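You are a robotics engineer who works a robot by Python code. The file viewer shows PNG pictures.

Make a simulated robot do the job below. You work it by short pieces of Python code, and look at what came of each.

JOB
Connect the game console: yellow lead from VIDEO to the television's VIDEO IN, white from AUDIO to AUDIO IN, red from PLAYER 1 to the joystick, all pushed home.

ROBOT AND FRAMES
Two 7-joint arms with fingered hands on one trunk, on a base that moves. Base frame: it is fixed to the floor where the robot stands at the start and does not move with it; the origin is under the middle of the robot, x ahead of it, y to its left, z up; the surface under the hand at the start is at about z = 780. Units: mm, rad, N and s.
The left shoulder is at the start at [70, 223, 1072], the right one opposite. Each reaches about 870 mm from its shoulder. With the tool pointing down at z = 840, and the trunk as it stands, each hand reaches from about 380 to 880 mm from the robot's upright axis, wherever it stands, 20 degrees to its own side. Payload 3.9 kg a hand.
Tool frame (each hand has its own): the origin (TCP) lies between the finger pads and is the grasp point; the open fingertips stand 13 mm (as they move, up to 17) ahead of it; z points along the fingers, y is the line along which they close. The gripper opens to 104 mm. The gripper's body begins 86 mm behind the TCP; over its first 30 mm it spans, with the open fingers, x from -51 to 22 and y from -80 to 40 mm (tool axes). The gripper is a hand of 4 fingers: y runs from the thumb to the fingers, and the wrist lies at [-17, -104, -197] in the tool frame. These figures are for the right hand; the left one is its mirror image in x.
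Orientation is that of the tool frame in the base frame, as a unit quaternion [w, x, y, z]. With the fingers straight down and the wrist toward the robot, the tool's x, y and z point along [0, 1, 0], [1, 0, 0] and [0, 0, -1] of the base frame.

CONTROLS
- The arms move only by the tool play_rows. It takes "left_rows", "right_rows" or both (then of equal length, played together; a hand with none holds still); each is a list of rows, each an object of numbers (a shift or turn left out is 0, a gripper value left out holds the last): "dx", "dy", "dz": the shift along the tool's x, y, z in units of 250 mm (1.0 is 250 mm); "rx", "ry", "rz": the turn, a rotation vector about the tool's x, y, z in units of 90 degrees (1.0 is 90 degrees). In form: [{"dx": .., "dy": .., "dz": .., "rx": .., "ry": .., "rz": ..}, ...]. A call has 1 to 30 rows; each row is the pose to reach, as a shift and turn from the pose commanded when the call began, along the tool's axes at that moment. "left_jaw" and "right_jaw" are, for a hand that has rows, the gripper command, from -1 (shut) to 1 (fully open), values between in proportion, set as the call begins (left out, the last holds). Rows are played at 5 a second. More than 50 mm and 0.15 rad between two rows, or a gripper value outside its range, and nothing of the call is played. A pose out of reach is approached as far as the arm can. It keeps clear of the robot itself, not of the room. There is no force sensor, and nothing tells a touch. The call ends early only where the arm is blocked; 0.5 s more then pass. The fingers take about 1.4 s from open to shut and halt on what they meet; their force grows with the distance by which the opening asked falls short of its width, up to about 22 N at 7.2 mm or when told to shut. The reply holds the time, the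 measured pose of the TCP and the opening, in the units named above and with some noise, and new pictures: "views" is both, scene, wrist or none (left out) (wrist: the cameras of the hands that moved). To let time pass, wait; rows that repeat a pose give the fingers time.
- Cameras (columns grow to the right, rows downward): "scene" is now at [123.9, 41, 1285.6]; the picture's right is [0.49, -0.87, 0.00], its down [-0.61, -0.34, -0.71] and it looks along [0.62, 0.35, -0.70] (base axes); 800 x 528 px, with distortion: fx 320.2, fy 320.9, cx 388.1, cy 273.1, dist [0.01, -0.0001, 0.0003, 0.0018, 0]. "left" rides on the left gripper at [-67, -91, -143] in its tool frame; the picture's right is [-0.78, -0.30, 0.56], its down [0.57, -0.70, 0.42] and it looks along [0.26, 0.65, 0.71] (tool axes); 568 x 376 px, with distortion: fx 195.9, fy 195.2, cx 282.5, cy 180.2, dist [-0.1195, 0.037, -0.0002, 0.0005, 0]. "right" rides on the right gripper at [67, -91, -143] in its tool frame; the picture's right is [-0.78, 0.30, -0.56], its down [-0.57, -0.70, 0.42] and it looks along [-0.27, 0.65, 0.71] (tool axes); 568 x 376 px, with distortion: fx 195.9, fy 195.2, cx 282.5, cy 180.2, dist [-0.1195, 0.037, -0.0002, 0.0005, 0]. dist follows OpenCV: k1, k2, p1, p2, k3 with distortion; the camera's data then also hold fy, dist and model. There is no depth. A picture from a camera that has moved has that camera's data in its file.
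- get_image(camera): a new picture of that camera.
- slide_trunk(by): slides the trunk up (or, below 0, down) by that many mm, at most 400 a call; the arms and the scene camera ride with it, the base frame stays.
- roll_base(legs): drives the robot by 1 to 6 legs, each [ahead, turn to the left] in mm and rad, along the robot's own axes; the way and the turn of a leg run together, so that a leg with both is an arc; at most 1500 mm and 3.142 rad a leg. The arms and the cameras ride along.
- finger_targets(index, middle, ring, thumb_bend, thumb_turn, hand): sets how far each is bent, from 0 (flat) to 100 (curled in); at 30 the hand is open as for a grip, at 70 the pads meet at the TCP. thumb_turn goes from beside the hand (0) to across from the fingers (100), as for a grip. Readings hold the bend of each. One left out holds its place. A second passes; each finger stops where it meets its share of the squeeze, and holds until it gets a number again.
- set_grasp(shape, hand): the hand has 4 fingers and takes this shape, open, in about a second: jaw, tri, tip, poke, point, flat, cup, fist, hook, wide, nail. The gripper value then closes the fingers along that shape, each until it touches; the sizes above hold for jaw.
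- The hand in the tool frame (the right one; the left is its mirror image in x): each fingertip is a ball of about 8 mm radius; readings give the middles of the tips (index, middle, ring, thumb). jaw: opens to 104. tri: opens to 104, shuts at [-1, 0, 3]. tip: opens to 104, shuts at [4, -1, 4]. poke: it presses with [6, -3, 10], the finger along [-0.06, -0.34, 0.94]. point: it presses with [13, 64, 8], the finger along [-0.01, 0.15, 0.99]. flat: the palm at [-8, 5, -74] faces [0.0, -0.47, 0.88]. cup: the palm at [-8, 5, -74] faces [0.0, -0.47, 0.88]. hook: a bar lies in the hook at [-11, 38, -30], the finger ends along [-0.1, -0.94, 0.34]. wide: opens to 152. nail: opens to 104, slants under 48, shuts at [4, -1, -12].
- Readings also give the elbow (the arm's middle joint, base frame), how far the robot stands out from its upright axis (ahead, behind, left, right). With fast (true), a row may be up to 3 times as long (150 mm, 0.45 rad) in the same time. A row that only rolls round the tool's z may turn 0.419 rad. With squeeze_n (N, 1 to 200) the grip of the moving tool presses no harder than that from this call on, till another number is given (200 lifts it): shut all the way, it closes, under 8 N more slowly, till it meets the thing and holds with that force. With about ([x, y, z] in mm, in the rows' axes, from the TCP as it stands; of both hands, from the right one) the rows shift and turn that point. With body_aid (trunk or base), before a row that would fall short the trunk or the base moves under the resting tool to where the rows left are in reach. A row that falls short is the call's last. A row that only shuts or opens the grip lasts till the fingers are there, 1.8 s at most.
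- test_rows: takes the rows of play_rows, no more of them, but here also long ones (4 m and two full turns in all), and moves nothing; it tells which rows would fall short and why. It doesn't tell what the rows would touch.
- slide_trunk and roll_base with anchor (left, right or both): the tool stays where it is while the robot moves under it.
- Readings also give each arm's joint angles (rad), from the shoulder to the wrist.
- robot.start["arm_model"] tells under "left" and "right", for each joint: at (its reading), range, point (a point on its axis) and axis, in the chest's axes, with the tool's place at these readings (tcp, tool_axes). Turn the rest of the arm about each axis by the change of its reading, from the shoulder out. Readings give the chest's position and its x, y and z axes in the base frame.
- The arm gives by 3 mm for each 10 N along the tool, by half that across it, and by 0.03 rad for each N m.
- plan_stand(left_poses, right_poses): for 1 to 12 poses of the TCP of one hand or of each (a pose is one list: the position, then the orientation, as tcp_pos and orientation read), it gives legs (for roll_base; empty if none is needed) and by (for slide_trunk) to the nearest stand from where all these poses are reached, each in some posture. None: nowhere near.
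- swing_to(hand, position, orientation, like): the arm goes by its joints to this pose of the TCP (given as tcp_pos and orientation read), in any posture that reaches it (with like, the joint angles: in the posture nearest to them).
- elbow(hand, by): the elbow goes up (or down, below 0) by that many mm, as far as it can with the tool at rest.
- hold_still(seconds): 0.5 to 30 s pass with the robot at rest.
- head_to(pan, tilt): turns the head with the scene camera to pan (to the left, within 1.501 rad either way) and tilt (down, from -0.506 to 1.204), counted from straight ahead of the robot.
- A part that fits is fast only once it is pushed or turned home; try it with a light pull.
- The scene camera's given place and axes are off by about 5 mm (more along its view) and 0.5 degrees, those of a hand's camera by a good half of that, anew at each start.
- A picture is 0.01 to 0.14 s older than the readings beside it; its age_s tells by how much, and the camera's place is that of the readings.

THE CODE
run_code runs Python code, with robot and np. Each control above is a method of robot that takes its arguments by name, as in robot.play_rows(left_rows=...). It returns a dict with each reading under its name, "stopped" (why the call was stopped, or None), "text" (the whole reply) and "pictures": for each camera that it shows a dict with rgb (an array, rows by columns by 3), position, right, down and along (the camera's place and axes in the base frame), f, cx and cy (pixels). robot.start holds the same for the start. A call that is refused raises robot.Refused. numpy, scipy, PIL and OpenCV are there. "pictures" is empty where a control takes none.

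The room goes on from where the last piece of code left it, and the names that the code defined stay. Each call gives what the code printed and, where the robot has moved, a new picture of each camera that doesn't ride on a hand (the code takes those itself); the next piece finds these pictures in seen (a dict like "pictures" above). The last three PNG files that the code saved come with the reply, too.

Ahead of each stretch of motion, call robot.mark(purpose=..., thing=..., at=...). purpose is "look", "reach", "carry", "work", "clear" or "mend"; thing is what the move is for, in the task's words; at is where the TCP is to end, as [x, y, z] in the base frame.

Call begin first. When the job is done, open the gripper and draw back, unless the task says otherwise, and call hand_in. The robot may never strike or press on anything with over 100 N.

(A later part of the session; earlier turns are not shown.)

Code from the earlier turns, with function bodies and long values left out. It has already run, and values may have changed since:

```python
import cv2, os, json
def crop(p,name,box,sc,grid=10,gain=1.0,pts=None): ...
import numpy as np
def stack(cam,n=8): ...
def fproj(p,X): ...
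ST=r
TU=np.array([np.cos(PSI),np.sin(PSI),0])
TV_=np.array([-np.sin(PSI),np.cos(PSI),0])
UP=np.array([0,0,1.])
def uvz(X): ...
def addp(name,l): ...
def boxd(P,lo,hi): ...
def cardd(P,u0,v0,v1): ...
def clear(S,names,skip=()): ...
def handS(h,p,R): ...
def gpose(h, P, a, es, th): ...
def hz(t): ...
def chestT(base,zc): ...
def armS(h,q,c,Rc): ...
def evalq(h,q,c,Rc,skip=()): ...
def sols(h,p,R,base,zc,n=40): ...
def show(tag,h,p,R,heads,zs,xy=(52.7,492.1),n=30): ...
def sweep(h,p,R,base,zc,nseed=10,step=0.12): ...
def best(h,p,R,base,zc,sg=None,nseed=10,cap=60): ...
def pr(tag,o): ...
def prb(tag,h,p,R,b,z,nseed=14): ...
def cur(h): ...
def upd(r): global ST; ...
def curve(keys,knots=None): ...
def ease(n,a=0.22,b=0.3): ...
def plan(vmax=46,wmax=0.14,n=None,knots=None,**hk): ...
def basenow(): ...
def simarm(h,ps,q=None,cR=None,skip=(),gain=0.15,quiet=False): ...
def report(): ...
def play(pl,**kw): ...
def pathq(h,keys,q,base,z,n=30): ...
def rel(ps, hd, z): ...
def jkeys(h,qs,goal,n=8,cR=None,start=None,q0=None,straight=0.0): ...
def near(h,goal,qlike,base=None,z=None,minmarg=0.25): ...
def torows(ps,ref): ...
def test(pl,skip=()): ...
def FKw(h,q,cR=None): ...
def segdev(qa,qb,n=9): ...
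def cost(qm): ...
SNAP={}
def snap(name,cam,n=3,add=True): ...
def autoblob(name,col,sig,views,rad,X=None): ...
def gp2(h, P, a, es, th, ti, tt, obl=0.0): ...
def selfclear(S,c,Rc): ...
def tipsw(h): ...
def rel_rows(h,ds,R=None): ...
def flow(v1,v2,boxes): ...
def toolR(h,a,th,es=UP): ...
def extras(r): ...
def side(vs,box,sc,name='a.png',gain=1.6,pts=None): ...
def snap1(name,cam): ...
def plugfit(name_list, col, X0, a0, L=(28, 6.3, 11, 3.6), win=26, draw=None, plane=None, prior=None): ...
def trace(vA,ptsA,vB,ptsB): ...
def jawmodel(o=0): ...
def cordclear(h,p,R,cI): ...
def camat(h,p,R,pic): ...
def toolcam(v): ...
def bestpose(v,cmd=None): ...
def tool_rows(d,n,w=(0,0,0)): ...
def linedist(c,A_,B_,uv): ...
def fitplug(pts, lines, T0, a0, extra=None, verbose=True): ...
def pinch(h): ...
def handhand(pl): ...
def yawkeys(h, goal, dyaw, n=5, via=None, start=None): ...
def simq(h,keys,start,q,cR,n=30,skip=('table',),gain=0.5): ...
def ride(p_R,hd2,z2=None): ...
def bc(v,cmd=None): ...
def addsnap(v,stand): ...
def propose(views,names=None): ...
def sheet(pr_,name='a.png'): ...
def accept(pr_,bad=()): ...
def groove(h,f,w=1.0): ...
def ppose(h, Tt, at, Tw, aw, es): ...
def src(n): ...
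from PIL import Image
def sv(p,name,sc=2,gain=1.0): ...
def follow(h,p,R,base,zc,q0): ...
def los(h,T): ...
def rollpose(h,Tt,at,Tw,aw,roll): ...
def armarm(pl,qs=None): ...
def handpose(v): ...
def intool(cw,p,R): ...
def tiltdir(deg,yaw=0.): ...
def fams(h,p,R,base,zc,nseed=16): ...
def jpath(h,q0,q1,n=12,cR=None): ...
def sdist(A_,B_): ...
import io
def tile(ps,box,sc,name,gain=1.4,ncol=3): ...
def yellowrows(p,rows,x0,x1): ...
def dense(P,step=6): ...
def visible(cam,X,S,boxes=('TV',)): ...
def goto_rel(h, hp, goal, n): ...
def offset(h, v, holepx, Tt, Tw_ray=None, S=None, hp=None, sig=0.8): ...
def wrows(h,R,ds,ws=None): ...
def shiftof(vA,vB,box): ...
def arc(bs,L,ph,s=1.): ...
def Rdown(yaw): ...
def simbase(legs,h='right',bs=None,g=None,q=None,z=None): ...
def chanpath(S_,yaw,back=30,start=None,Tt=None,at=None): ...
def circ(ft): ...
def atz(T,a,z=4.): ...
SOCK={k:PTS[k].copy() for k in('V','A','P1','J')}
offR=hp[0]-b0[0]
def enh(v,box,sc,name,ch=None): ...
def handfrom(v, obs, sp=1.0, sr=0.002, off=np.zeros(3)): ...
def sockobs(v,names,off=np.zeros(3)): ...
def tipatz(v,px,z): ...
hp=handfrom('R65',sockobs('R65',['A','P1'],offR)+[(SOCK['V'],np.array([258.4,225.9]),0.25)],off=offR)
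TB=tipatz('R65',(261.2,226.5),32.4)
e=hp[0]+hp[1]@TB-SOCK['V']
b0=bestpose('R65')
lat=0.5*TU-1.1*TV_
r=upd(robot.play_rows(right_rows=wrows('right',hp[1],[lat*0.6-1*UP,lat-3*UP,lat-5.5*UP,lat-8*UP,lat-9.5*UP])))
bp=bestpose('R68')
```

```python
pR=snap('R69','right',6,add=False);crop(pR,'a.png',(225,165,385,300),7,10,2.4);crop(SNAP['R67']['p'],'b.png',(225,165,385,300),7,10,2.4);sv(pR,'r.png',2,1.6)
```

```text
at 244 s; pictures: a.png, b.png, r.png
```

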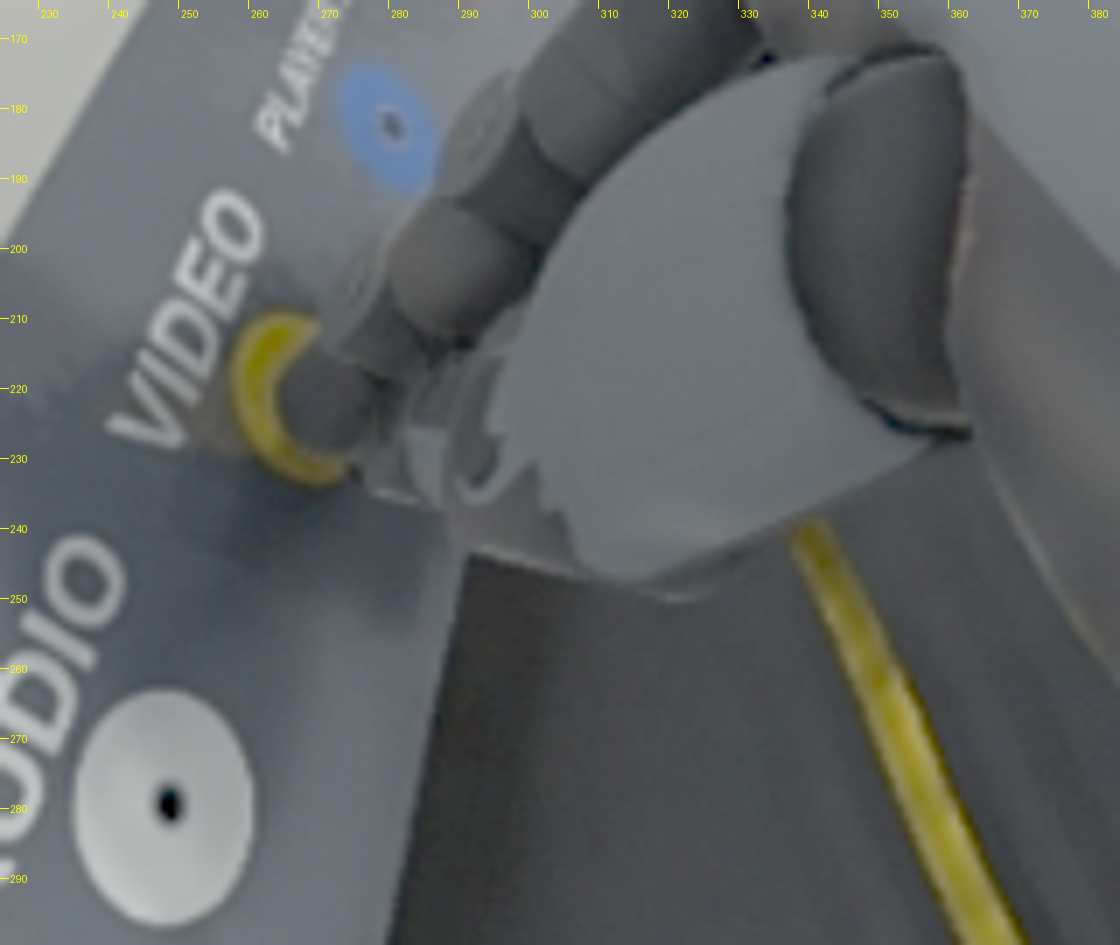

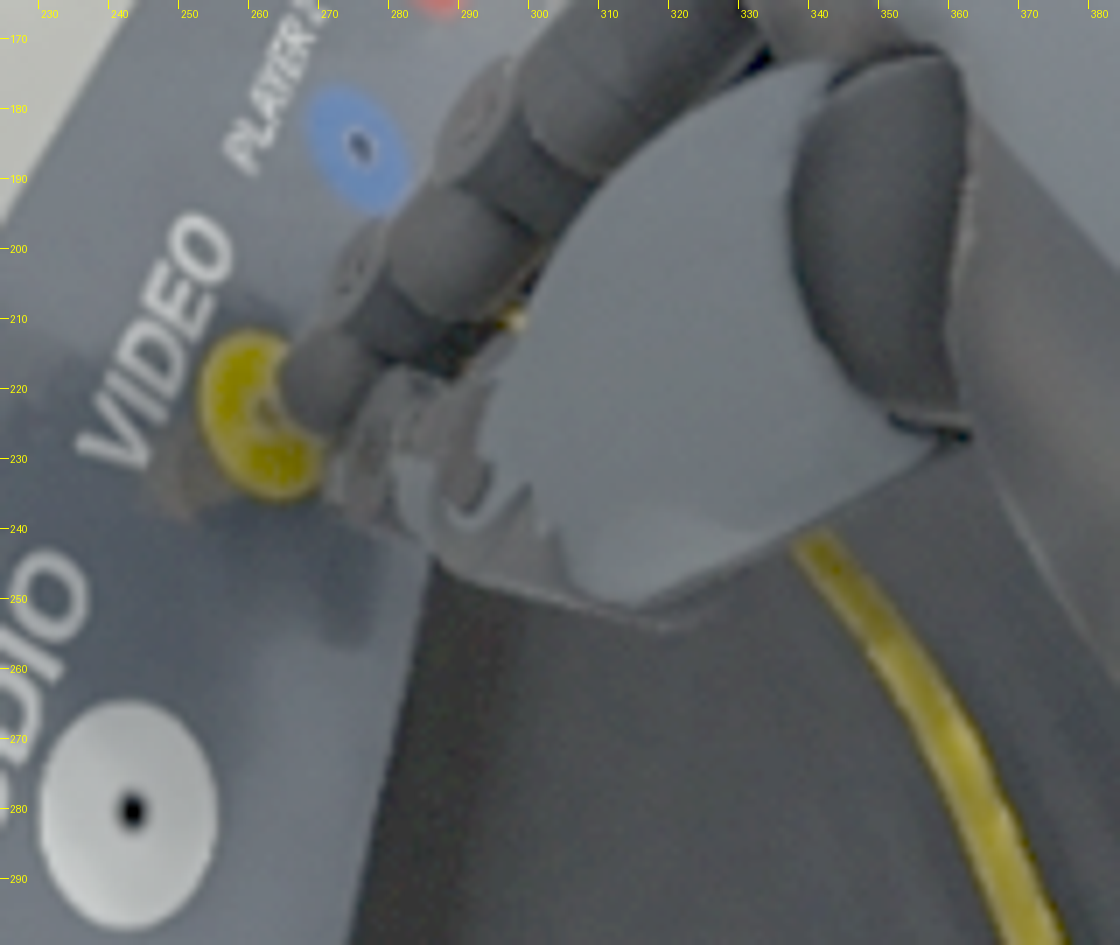

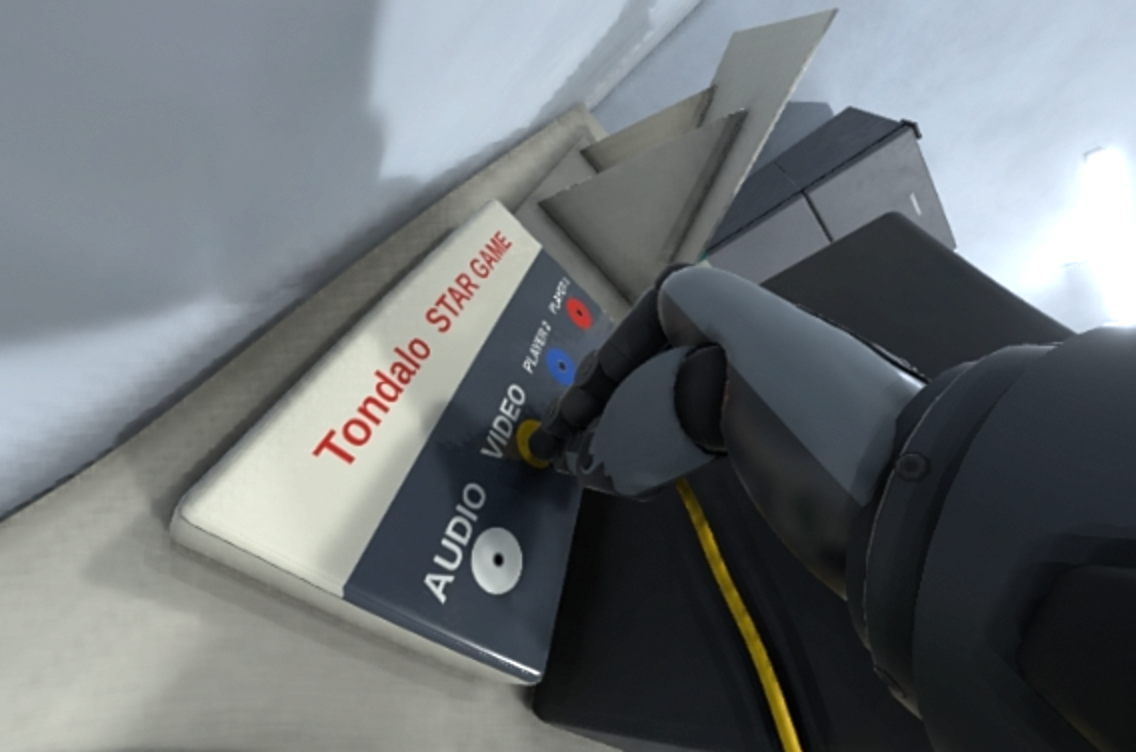

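```python
print(ST['right_bend'])
robot.mark(purpose='mend',thing="yellow plug at the console's VIDEO",at=[float(x) for x in cur('right')[0].round()])
r=upd(robot.finger_targets(index=52,hand='right'));print(r['stopped'],ST['right_fingertips'],ST['right_bend'])
pR=snap('R70','right',4,add=False);crop(pR,'a.png',(235,175,335,255),11,10,2.4)
```

```text
[74.0, 70.0, 73.0, 70.0, 100.0]
None [[6.0, -5.8, 0.8], [-10.4, 6.4, 4.5], [-28.8, -2.9, -1.7], [-5.5, -3.1, 1.4]] [73.0, 70.0, 73.0, 70.0, 100.0]
at 245 s; pictures: scene, a.png
```

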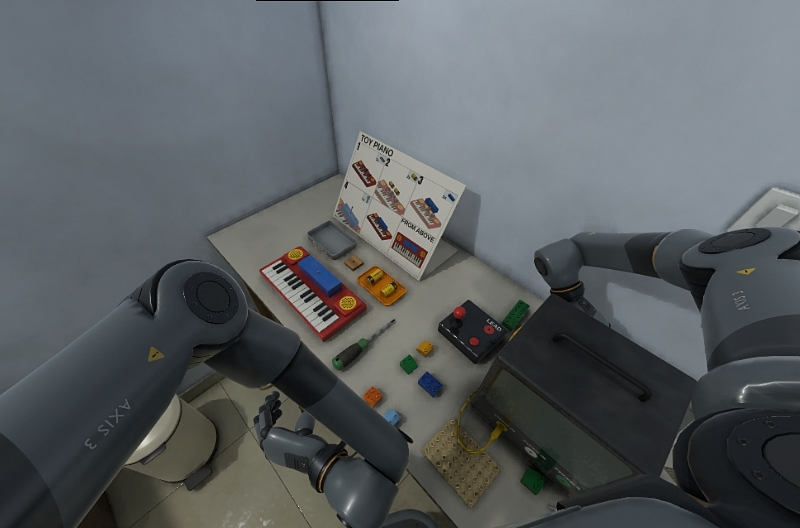

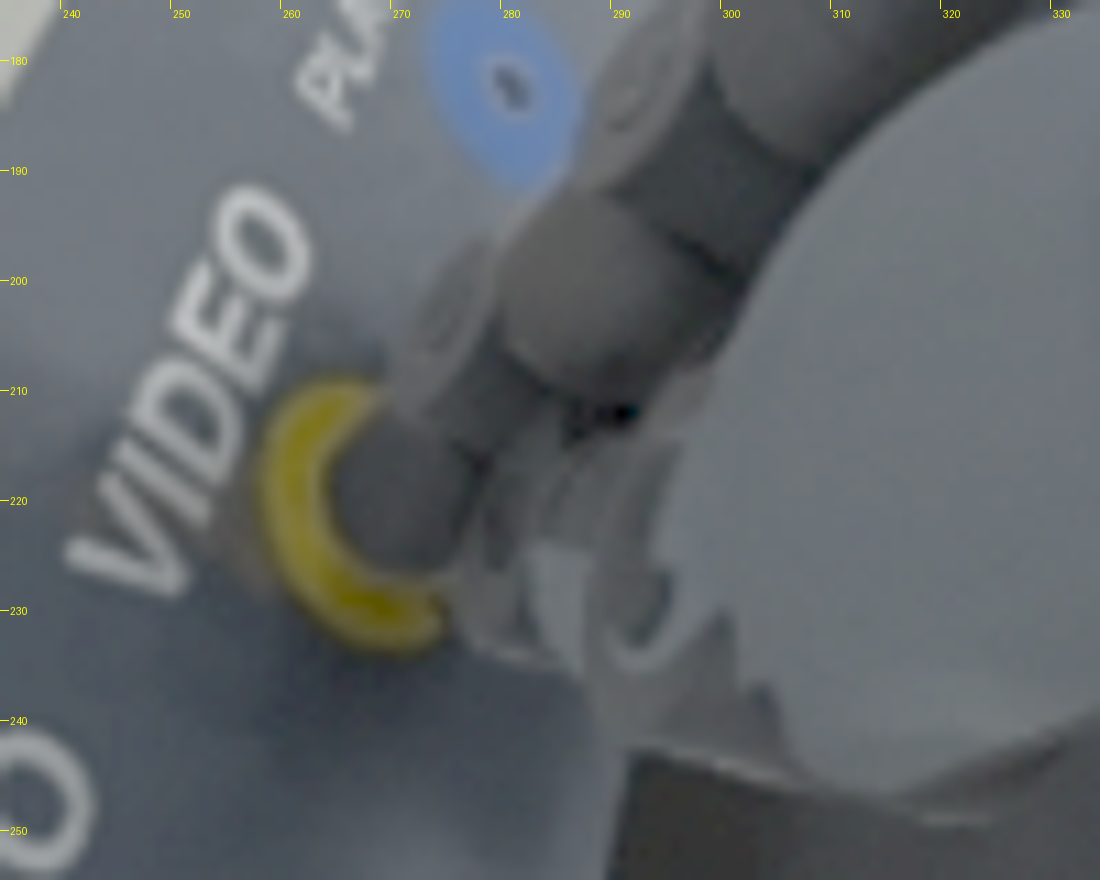

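```python
print(r['text'])
pS=snap('S70','scene',4,add=False)
side(['S61','S70'],(420,270,640,480),3,'a.png',1.6);sv(pR,'r.png',2,1.6)
```

```text
time: 245.1
left_tcp_pos: [115.5, 962.2, 923.7]
left_orientation: [0.433, -0.417, 0.728, 0.331]
left_width: 24.6
left_shape: jaw
left_bend: [61.0, 61.0, 61.0, 60.0, 100.0]
left_fingertips: [[-9.3, 19.3, 3.6], [11.5, 20.5, 2.5], [31.5, 19.5, 0.1], [-1.0, -20.8, 3.4]]
left_joint angles: [1.459, -0.014, -2.25, 1.679, -2.208, 2.004, 1.082]
left_elbow: [79.3, 942.7, 1253.3]
right_tcp_pos: [696.4, 684.5, 843.7]
right_orientation: [0.076, 0.994, 0.042, -0.068]
right_width: 0.3
right_shape: fingers
right_bend: [73.0, 70.0, 73.0, 70.0, 100.0]
right_fingertips: [[6.0, -5.8, 0.8], [-10.4, 6.4, 4.5], [-28.8, -2.9, -1.7], [-5.5, -3.1, 1.4]]
right_joint angles: [0.939, 1.157, -1.749, 0.862, -1.494, 1.541, -0.668]
right_elbow: [558.5, 611.8, 1258.2]
trunk travel left (down, up): [-765.0, 175.0]
robot x, y, heading: [40.9, 569.0, 1.139]
stands out: [553.0, 239.0, 299.0, 595.0]
chest position: [41.6, 567.8, 1314.0]
chest axes: [[0.4199, 0.9076, 0.0001], [-0.9076, 0.4199, -0.0008], [-0.0007, 0.0003, 1.0]]
head pan, tilt: [-0.251, 0.848]
at 245 s; pictures: a.png, r.png
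```

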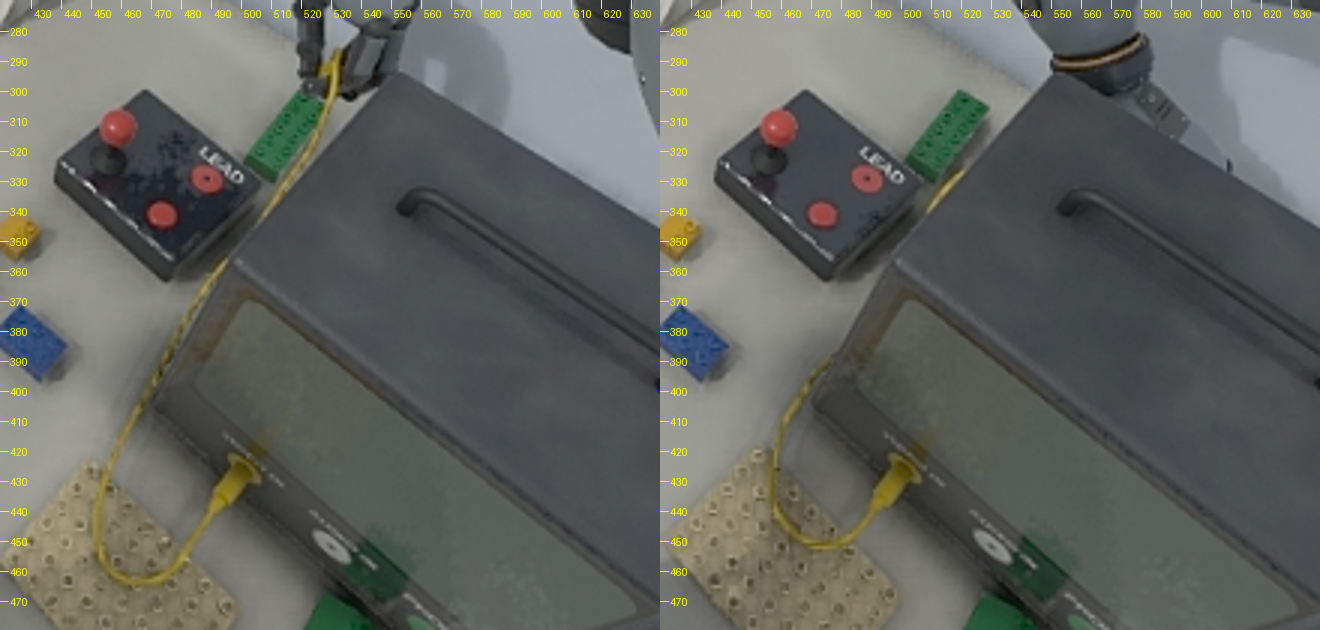

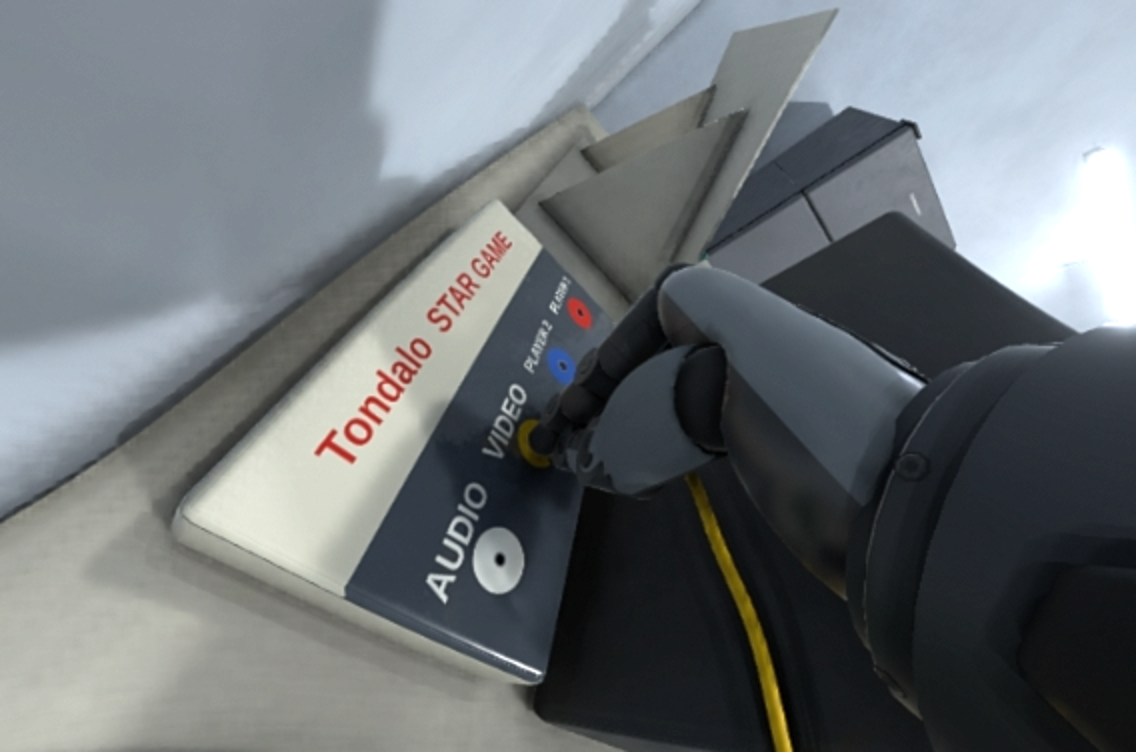

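```python
def chroma(vs,box,sc,name,lo=-12,hi=14):
    outs=[]
    for v in vs:
        a=SNAP[v]['p']['rgb'].astype(np.float32);s=(a[...,0]+a[...,1])/2-a[...,2];s=cv2.GaussianBlur(s,(0,0),0.7)
        im=cv2.applyColorMap(np.clip((s-lo)/(hi-lo)*255,0,255).astype(np.uint8),cv2.COLORMAP_TURBO)[...,::-1].copy()
        b=io.BytesIO();b.name='t.png';crop(im,b,box,sc,10,1.0);b.seek(0);outs.append(np.array(Image.open(b)))
    Image.fromarray(np.vstack([np.hstack(outs[:2]),np.hstack(outs[2:])])).save(name)
chroma(['R64','R67','R69','R70'],(215,185,325,270),7,'a.png',-20,12)
```

```text
at 245 s; pictures: a.png
```

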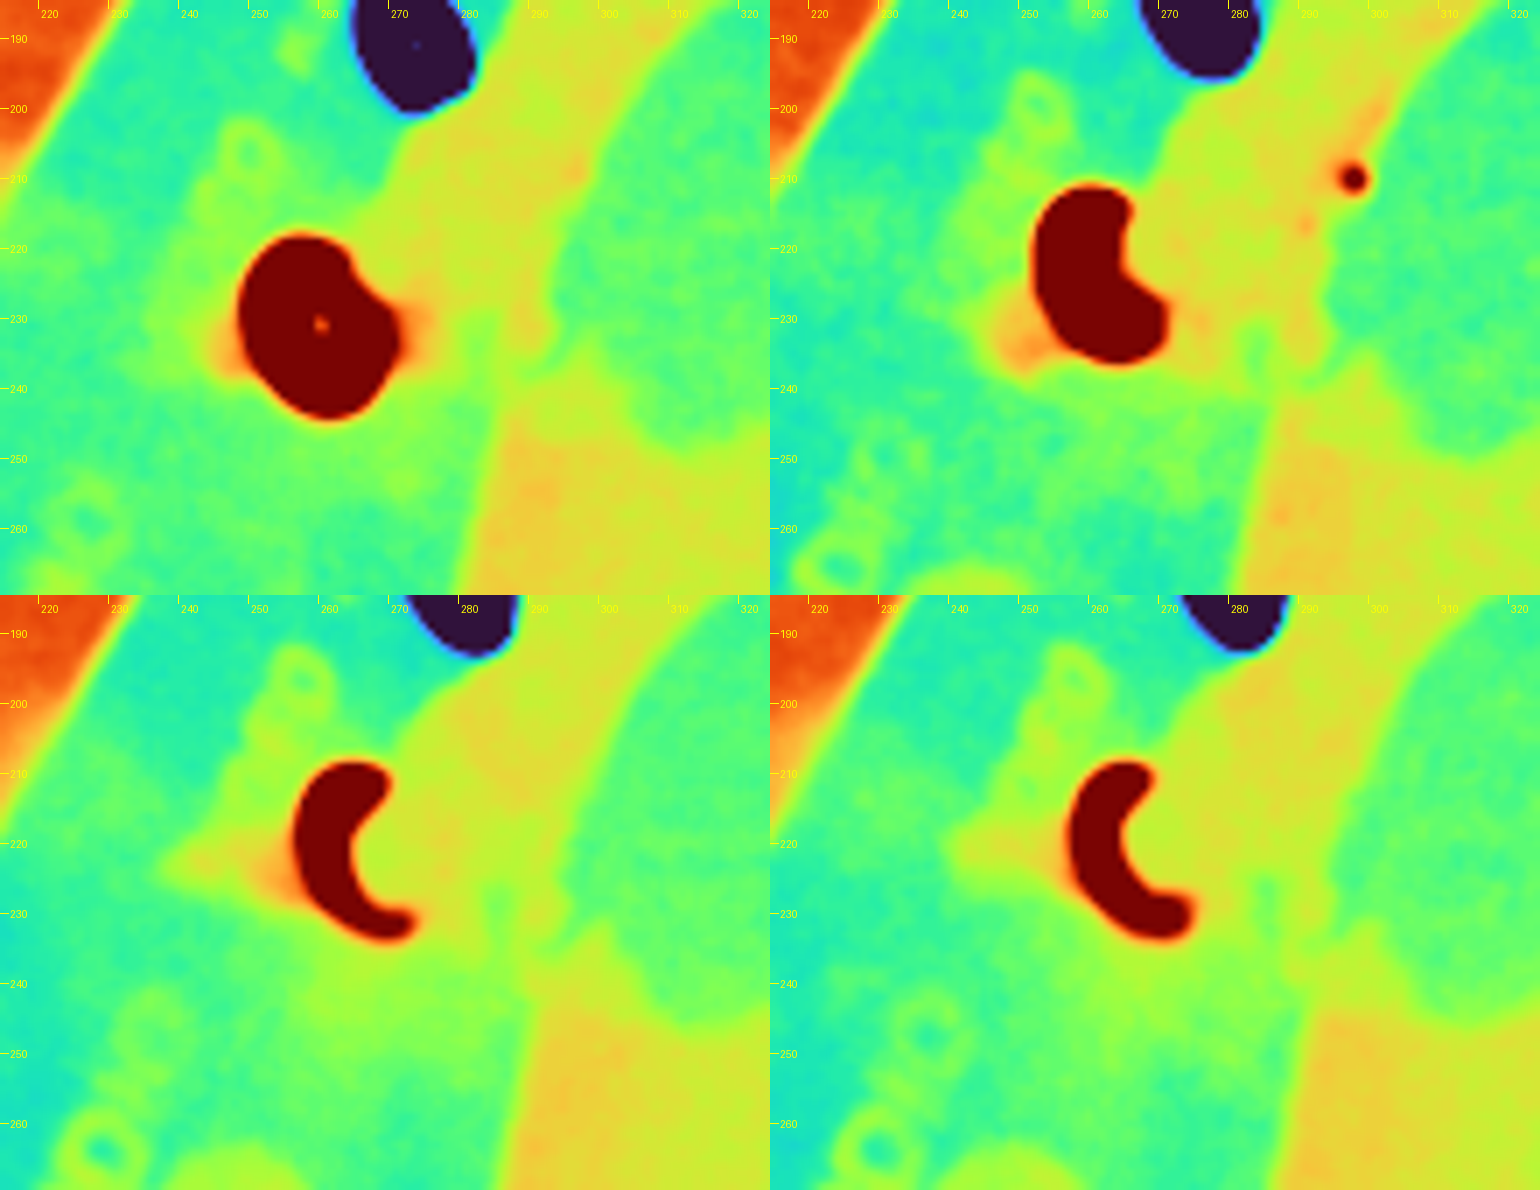

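```python
ps=[robot.get_image(camera='right')['pictures']['right']['rgb'].astype(np.float32) for _ in range(24)];a=np.mean(ps,0)
box=(220,195,290,250);sub=a[box[1]:box[3],box[0]:box[2]]
s=(sub[...,0]+sub[...,1])/2-sub[...,2];im1=cv2.applyColorMap(np.clip((s+18)/26*255,0,255).astype(np.uint8),cv2.COLORMAP_TURBO)[...,::-1]
im2=np.clip((sub-15)/70*255,0,255).astype(np.uint8);outs=[]
hp=handfrom('R70',sockobs('R70',['A','P1','P2'],offR),off=offR);c70=camat('right',*hp,SNAP['R70']['p']);V_=SOCK['V']
marks=fproj(c70,np.array([V_-UP*h for h in (0,10,20,30,40,50)]))
for im in (im1,im2):
    full=np.zeros((376,568,3),np.uint8);full[box[1]:box[3],box[0]:box[2]]=im;b=io.BytesIO();b.name='t.png';crop(full,b,box,11,5,1.0,pts=marks);b.seek(0);outs.append(np.array(Image.open(b)))
Image.fromarray(np.hstack(outs)).save('a.png');print(marks,'hole in tool',hp[1].T@(V_-hp[0]),'up in tool',hp[1].T@UP,hp[1].T@TU,hp[1].T@TV_)
sub=a[165:250,255:340];im2=np.clip((sub-5)/70*255,0,255).astype(np.uint8);full=np.zeros((376,568,3),np.uint8);full[165:250,255:340]=im2;crop(full,'b.png',(255,165,340,250),12,5,1.0)
```

```text
handfrom [-0.6 -1.3 -0.4] [-0.5  0.  -1.8] res [-0.6 -1.1  0.5  0.1  0.8  1.5]
[[267.84 221.49]
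 [261.46 224.42]
 [255.46 227.17]
 [249.81 229.75]
 [244.47 232.18]
 [239.43 234.46]] hole in tool [ 0.3   0.49 21.02] up in tool [-0.14  0.14 -0.98] [ 0.99  0.02 -0.14] [-0.   -0.99 -0.15]
at 245 s; pictures: a.png, b.png
```

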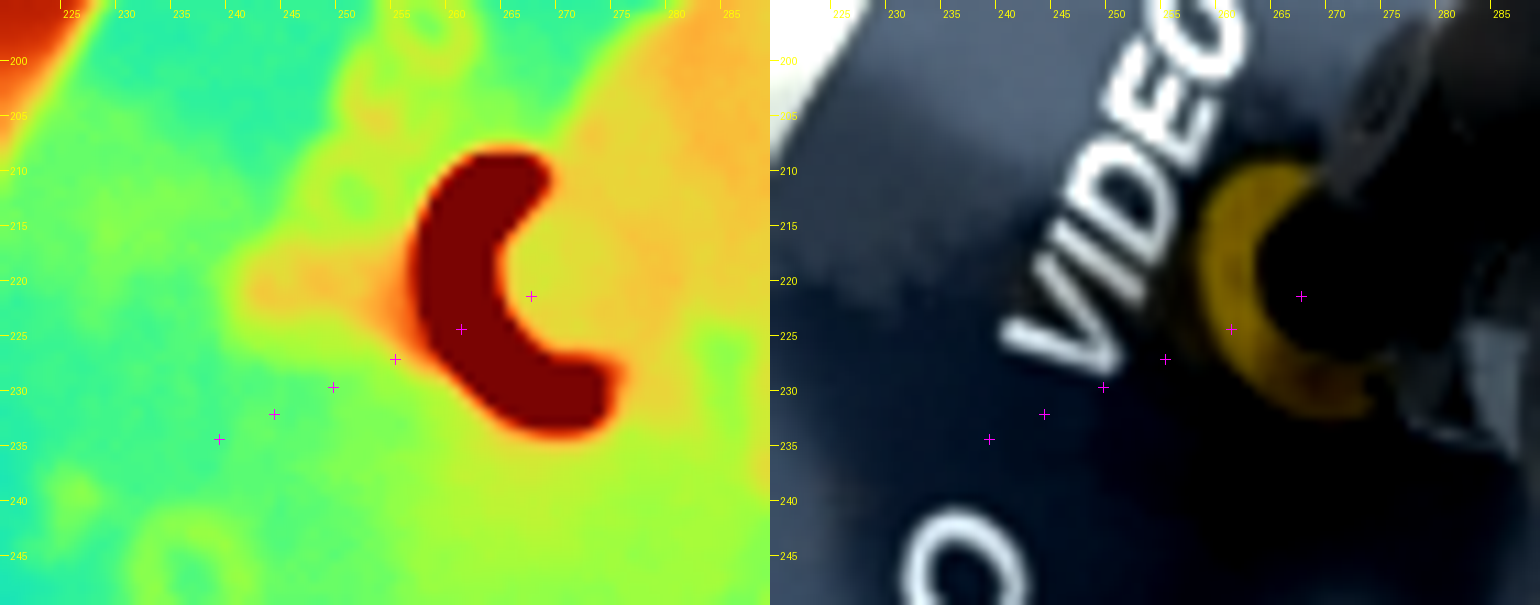

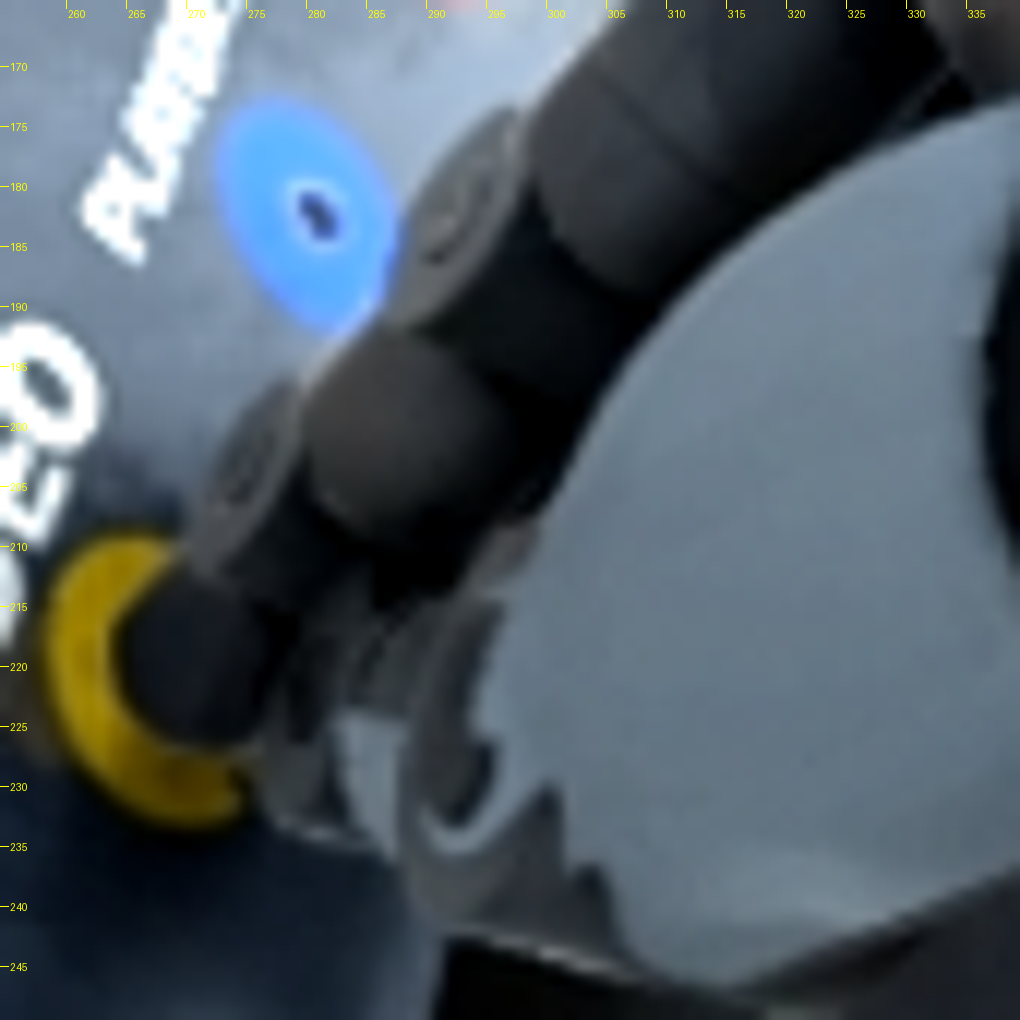

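```python
def mirror(v,n=14,name='a.png',box=(220,190,300,255)):
    p=stack('right',1);ps=[robot.get_image(camera='right')['pictures']['right']['rgb'].astype(np.float32) for _ in range(n)];a=np.mean(ps,0);p['rgb']=a.round().astype(np.uint8);SNAP[v]=dict(p=p,cam='right',st=dict(ST));SNAP[v]['f']=a
    hp=handfrom(v,sockobs(v,['A','P1'],offR),off=offR);cam=camat('right',*hp,p);marks=fproj(cam,np.array([V_-UP*h for h in (0,10,20,30,40,50)]))
    sub=a[box[1]:box[3],box[0]:box[2]];s=(sub[...,0]+sub[...,1])/2-sub[...,2];im1=cv2.applyColorMap(np.clip((s+18)/26*255,0,255).astype(np.uint8),cv2.COLORMAP_TURBO)[...,::-1]
    im2=(255*np.clip(sub/130,0,1)**0.6).astype(np.uint8);outs=[]
    for im in (im1,im2):
        full=np.zeros((376,568,3),np.uint8);full[box[1]:box[3],box[0]:box[2]]=im;b=io.BytesIO();b.name='t.png';crop(full,b,box,10,5,1.0,pts=marks);b.seek(0);outs.append(np.array(Image.open(b)))
    Image.fromarray(np.hstack(outs)).save(name);print('hole in tool',hp[1].T@(V_-hp[0]),marks[0]);return hp
r=upd(robot.play_rows(right_rows=wrows('right',hp[1],[1.5*TV_,3*TV_,4*TV_])));print(r['stopped'],ST['right_fingertips'])
hp=mirror('R71');sv(SNAP['R71']['p'],'r.png',2,1.6)
```

```text
None [[5.7, -4.8, 0.6], [-10.5, 6.0, 3.7], [-28.8, -2.9, -1.7], [-5.4, -2.8, 0.9]]
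handfrom [ 0.2 -1.7 -0.6] [ 0.2  0.  -1.1] res [-0.1 -1.   0.2  1.2]
hole in tool [-0.21  3.18 21.43] [268.94 219.66]
at 246 s; pictures: scene, a.png, r.png
```

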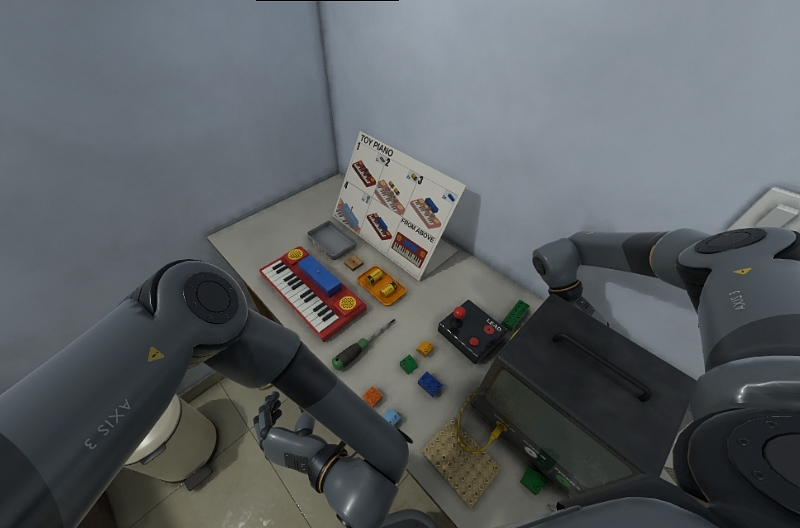

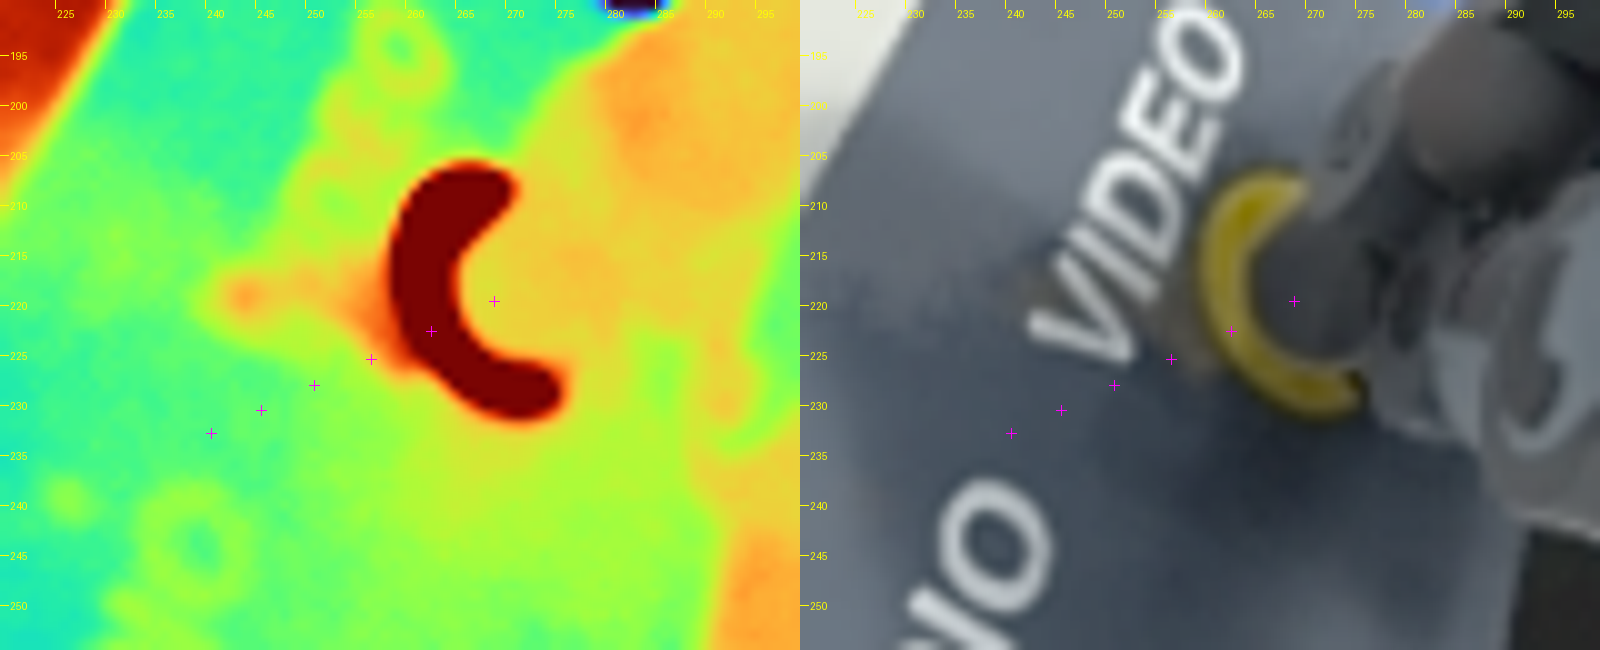

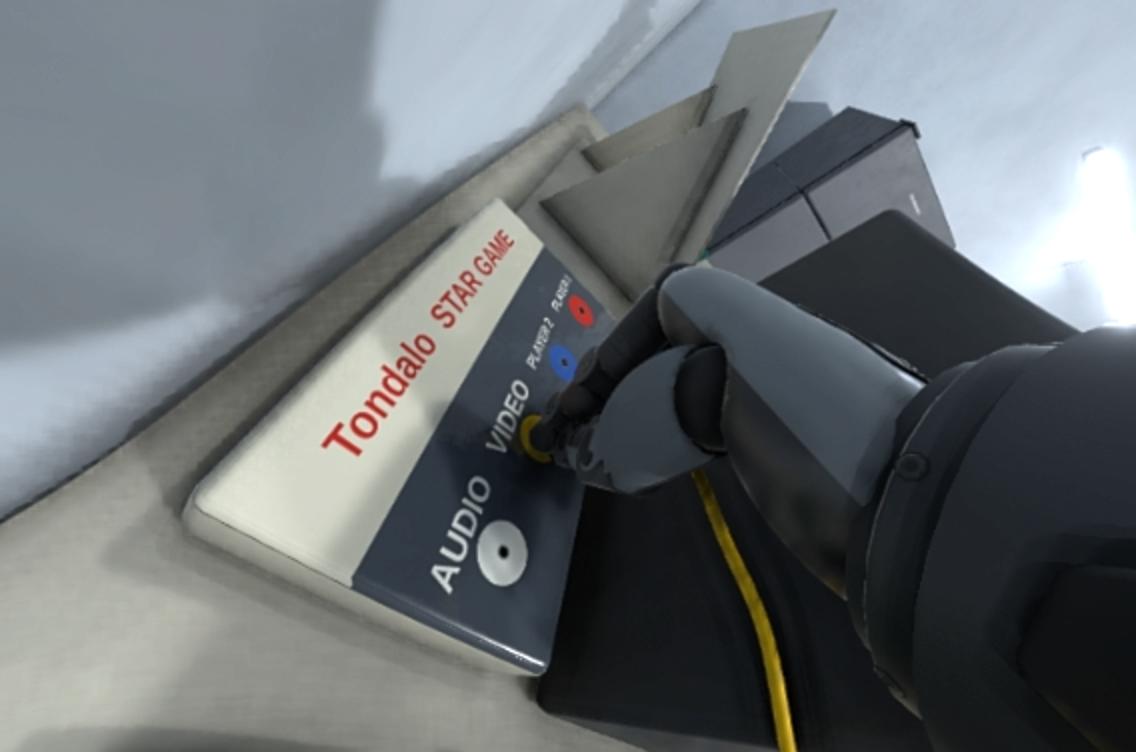

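```python
r=upd(robot.finger_targets(middle=58,ring=60,thumb_bend=57,hand='right'));print(r['stopped'],ST['right_fingertips'],ST['right_bend'])
hp=mirror('R72',8);crop(SNAP['R72']['p'],'b.png',(235,165,375,285),8,10,2.4)
```

```text
None [[5.2, -4.1, 1.3], [-11.3, 13.9, 2.9], [-30.1, 11.1, -1.8], [-5.7, -26.0, 3.5]] [72.0, 67.0, 69.0, 60.0, 100.0]
handfrom [-0.8 -2.2 -0.8] [ 1.2  0.2 -0.8] res [ 0.5 -1.2 -0.5  1.8]
hole in tool [-0.37  1.86 20.07] [269.31 220.45]
at 248 s; pictures: scene, a.png, b.png
```

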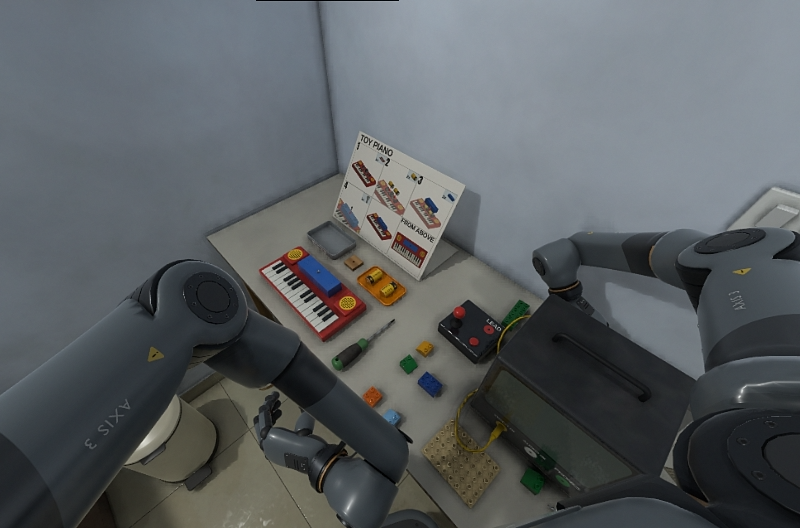

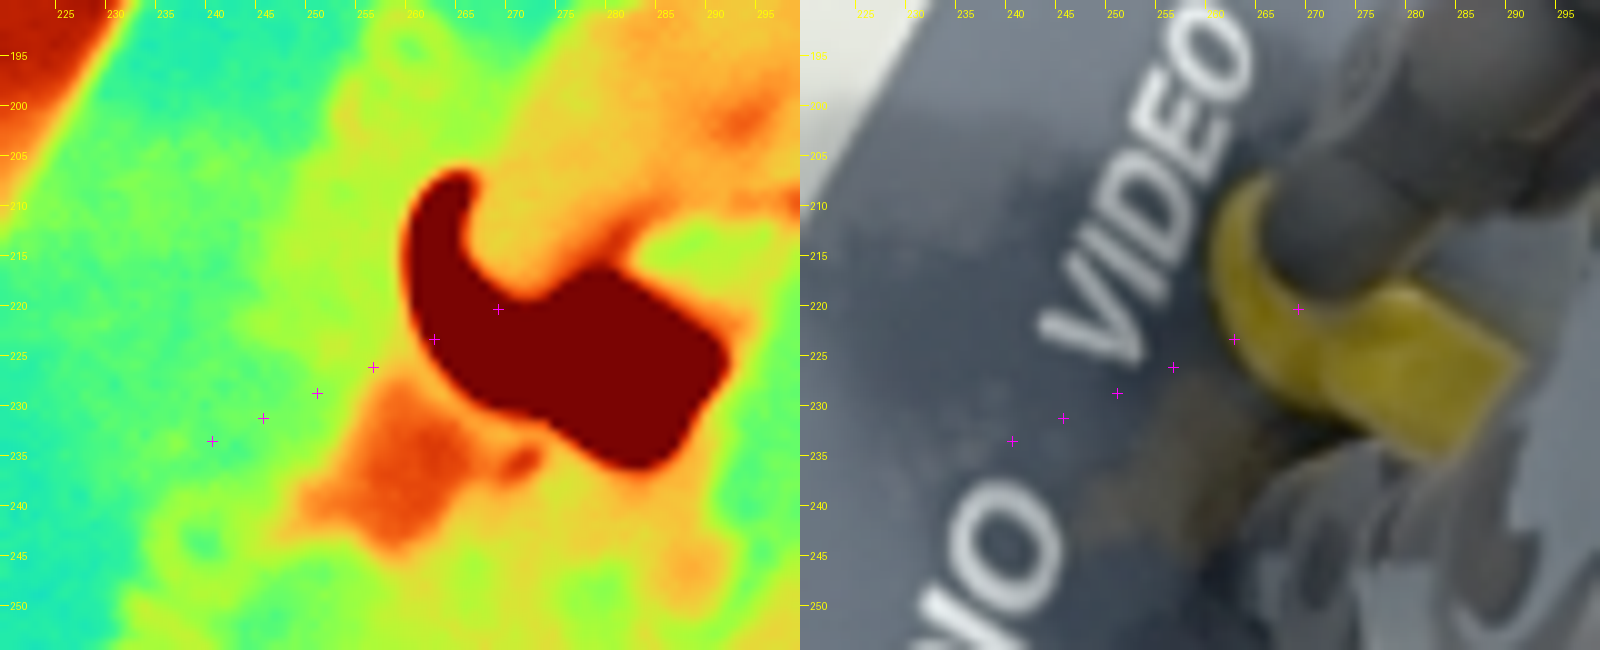

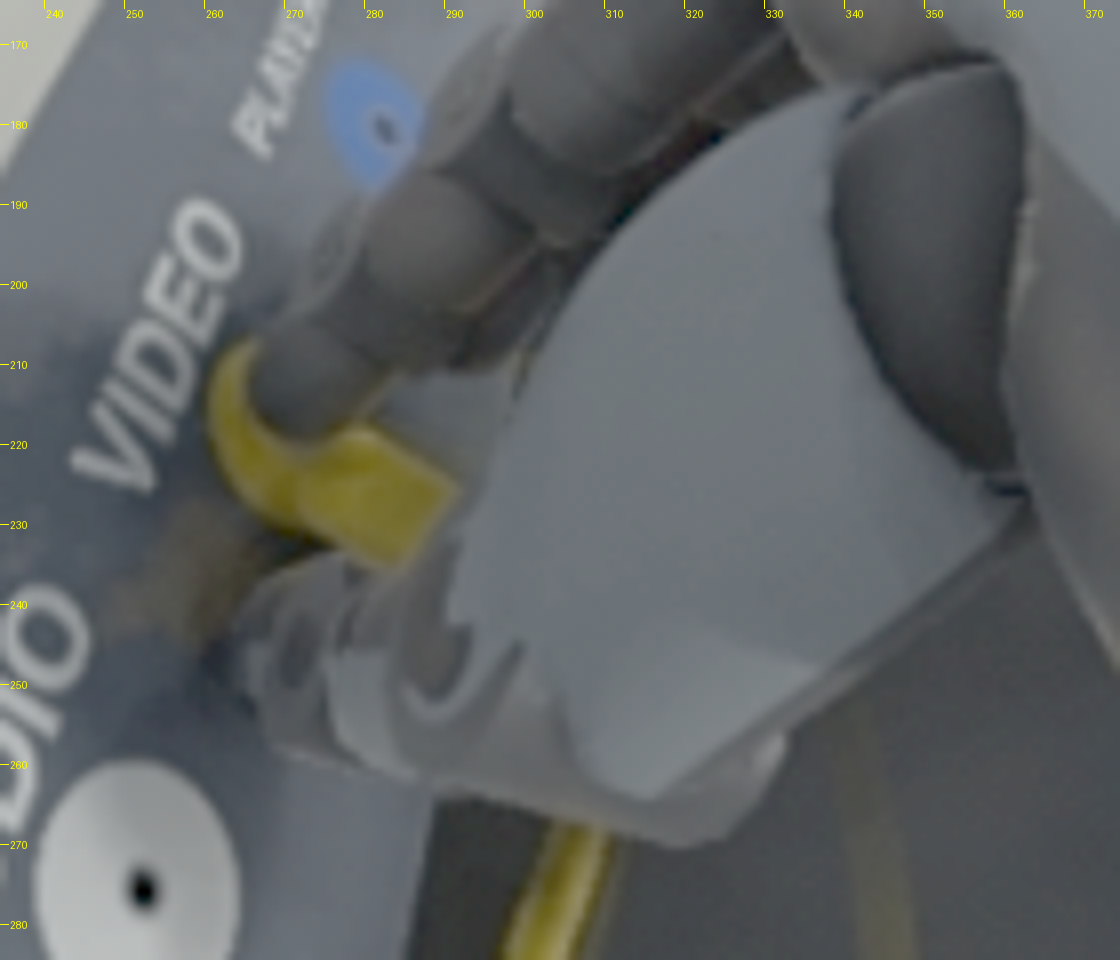

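```python
r=upd(robot.hold_still(seconds=0.5));print(ST['right_fingertips'],ST['right_bend'])
hp=mirror('R73',8,box=(230,195,310,260));crop(SNAP['R73']['p'],'b.png',(235,165,375,305),7,10,2.4);sv(SNAP['R73']['p'],'r.png',2,1.6)
```

```text
[[6.6, 8.7, 5.0], [-11.0, 24.2, 4.0], [-31.5, 20.3, 1.2], [-5.1, -26.5, 2.6]] [67.0, 57.0, 60.0, 59.0, 100.0]
handfrom [-1.3 -3.   0.3] [ 0.8  0.2 -0.8] res [ 0.7 -1.2 -0.1  1.5]
hole in tool [-0.37  2.27 20.09] [269.44 220.13]
at 249 s; pictures: scene, a.png, b.png, r.png
```

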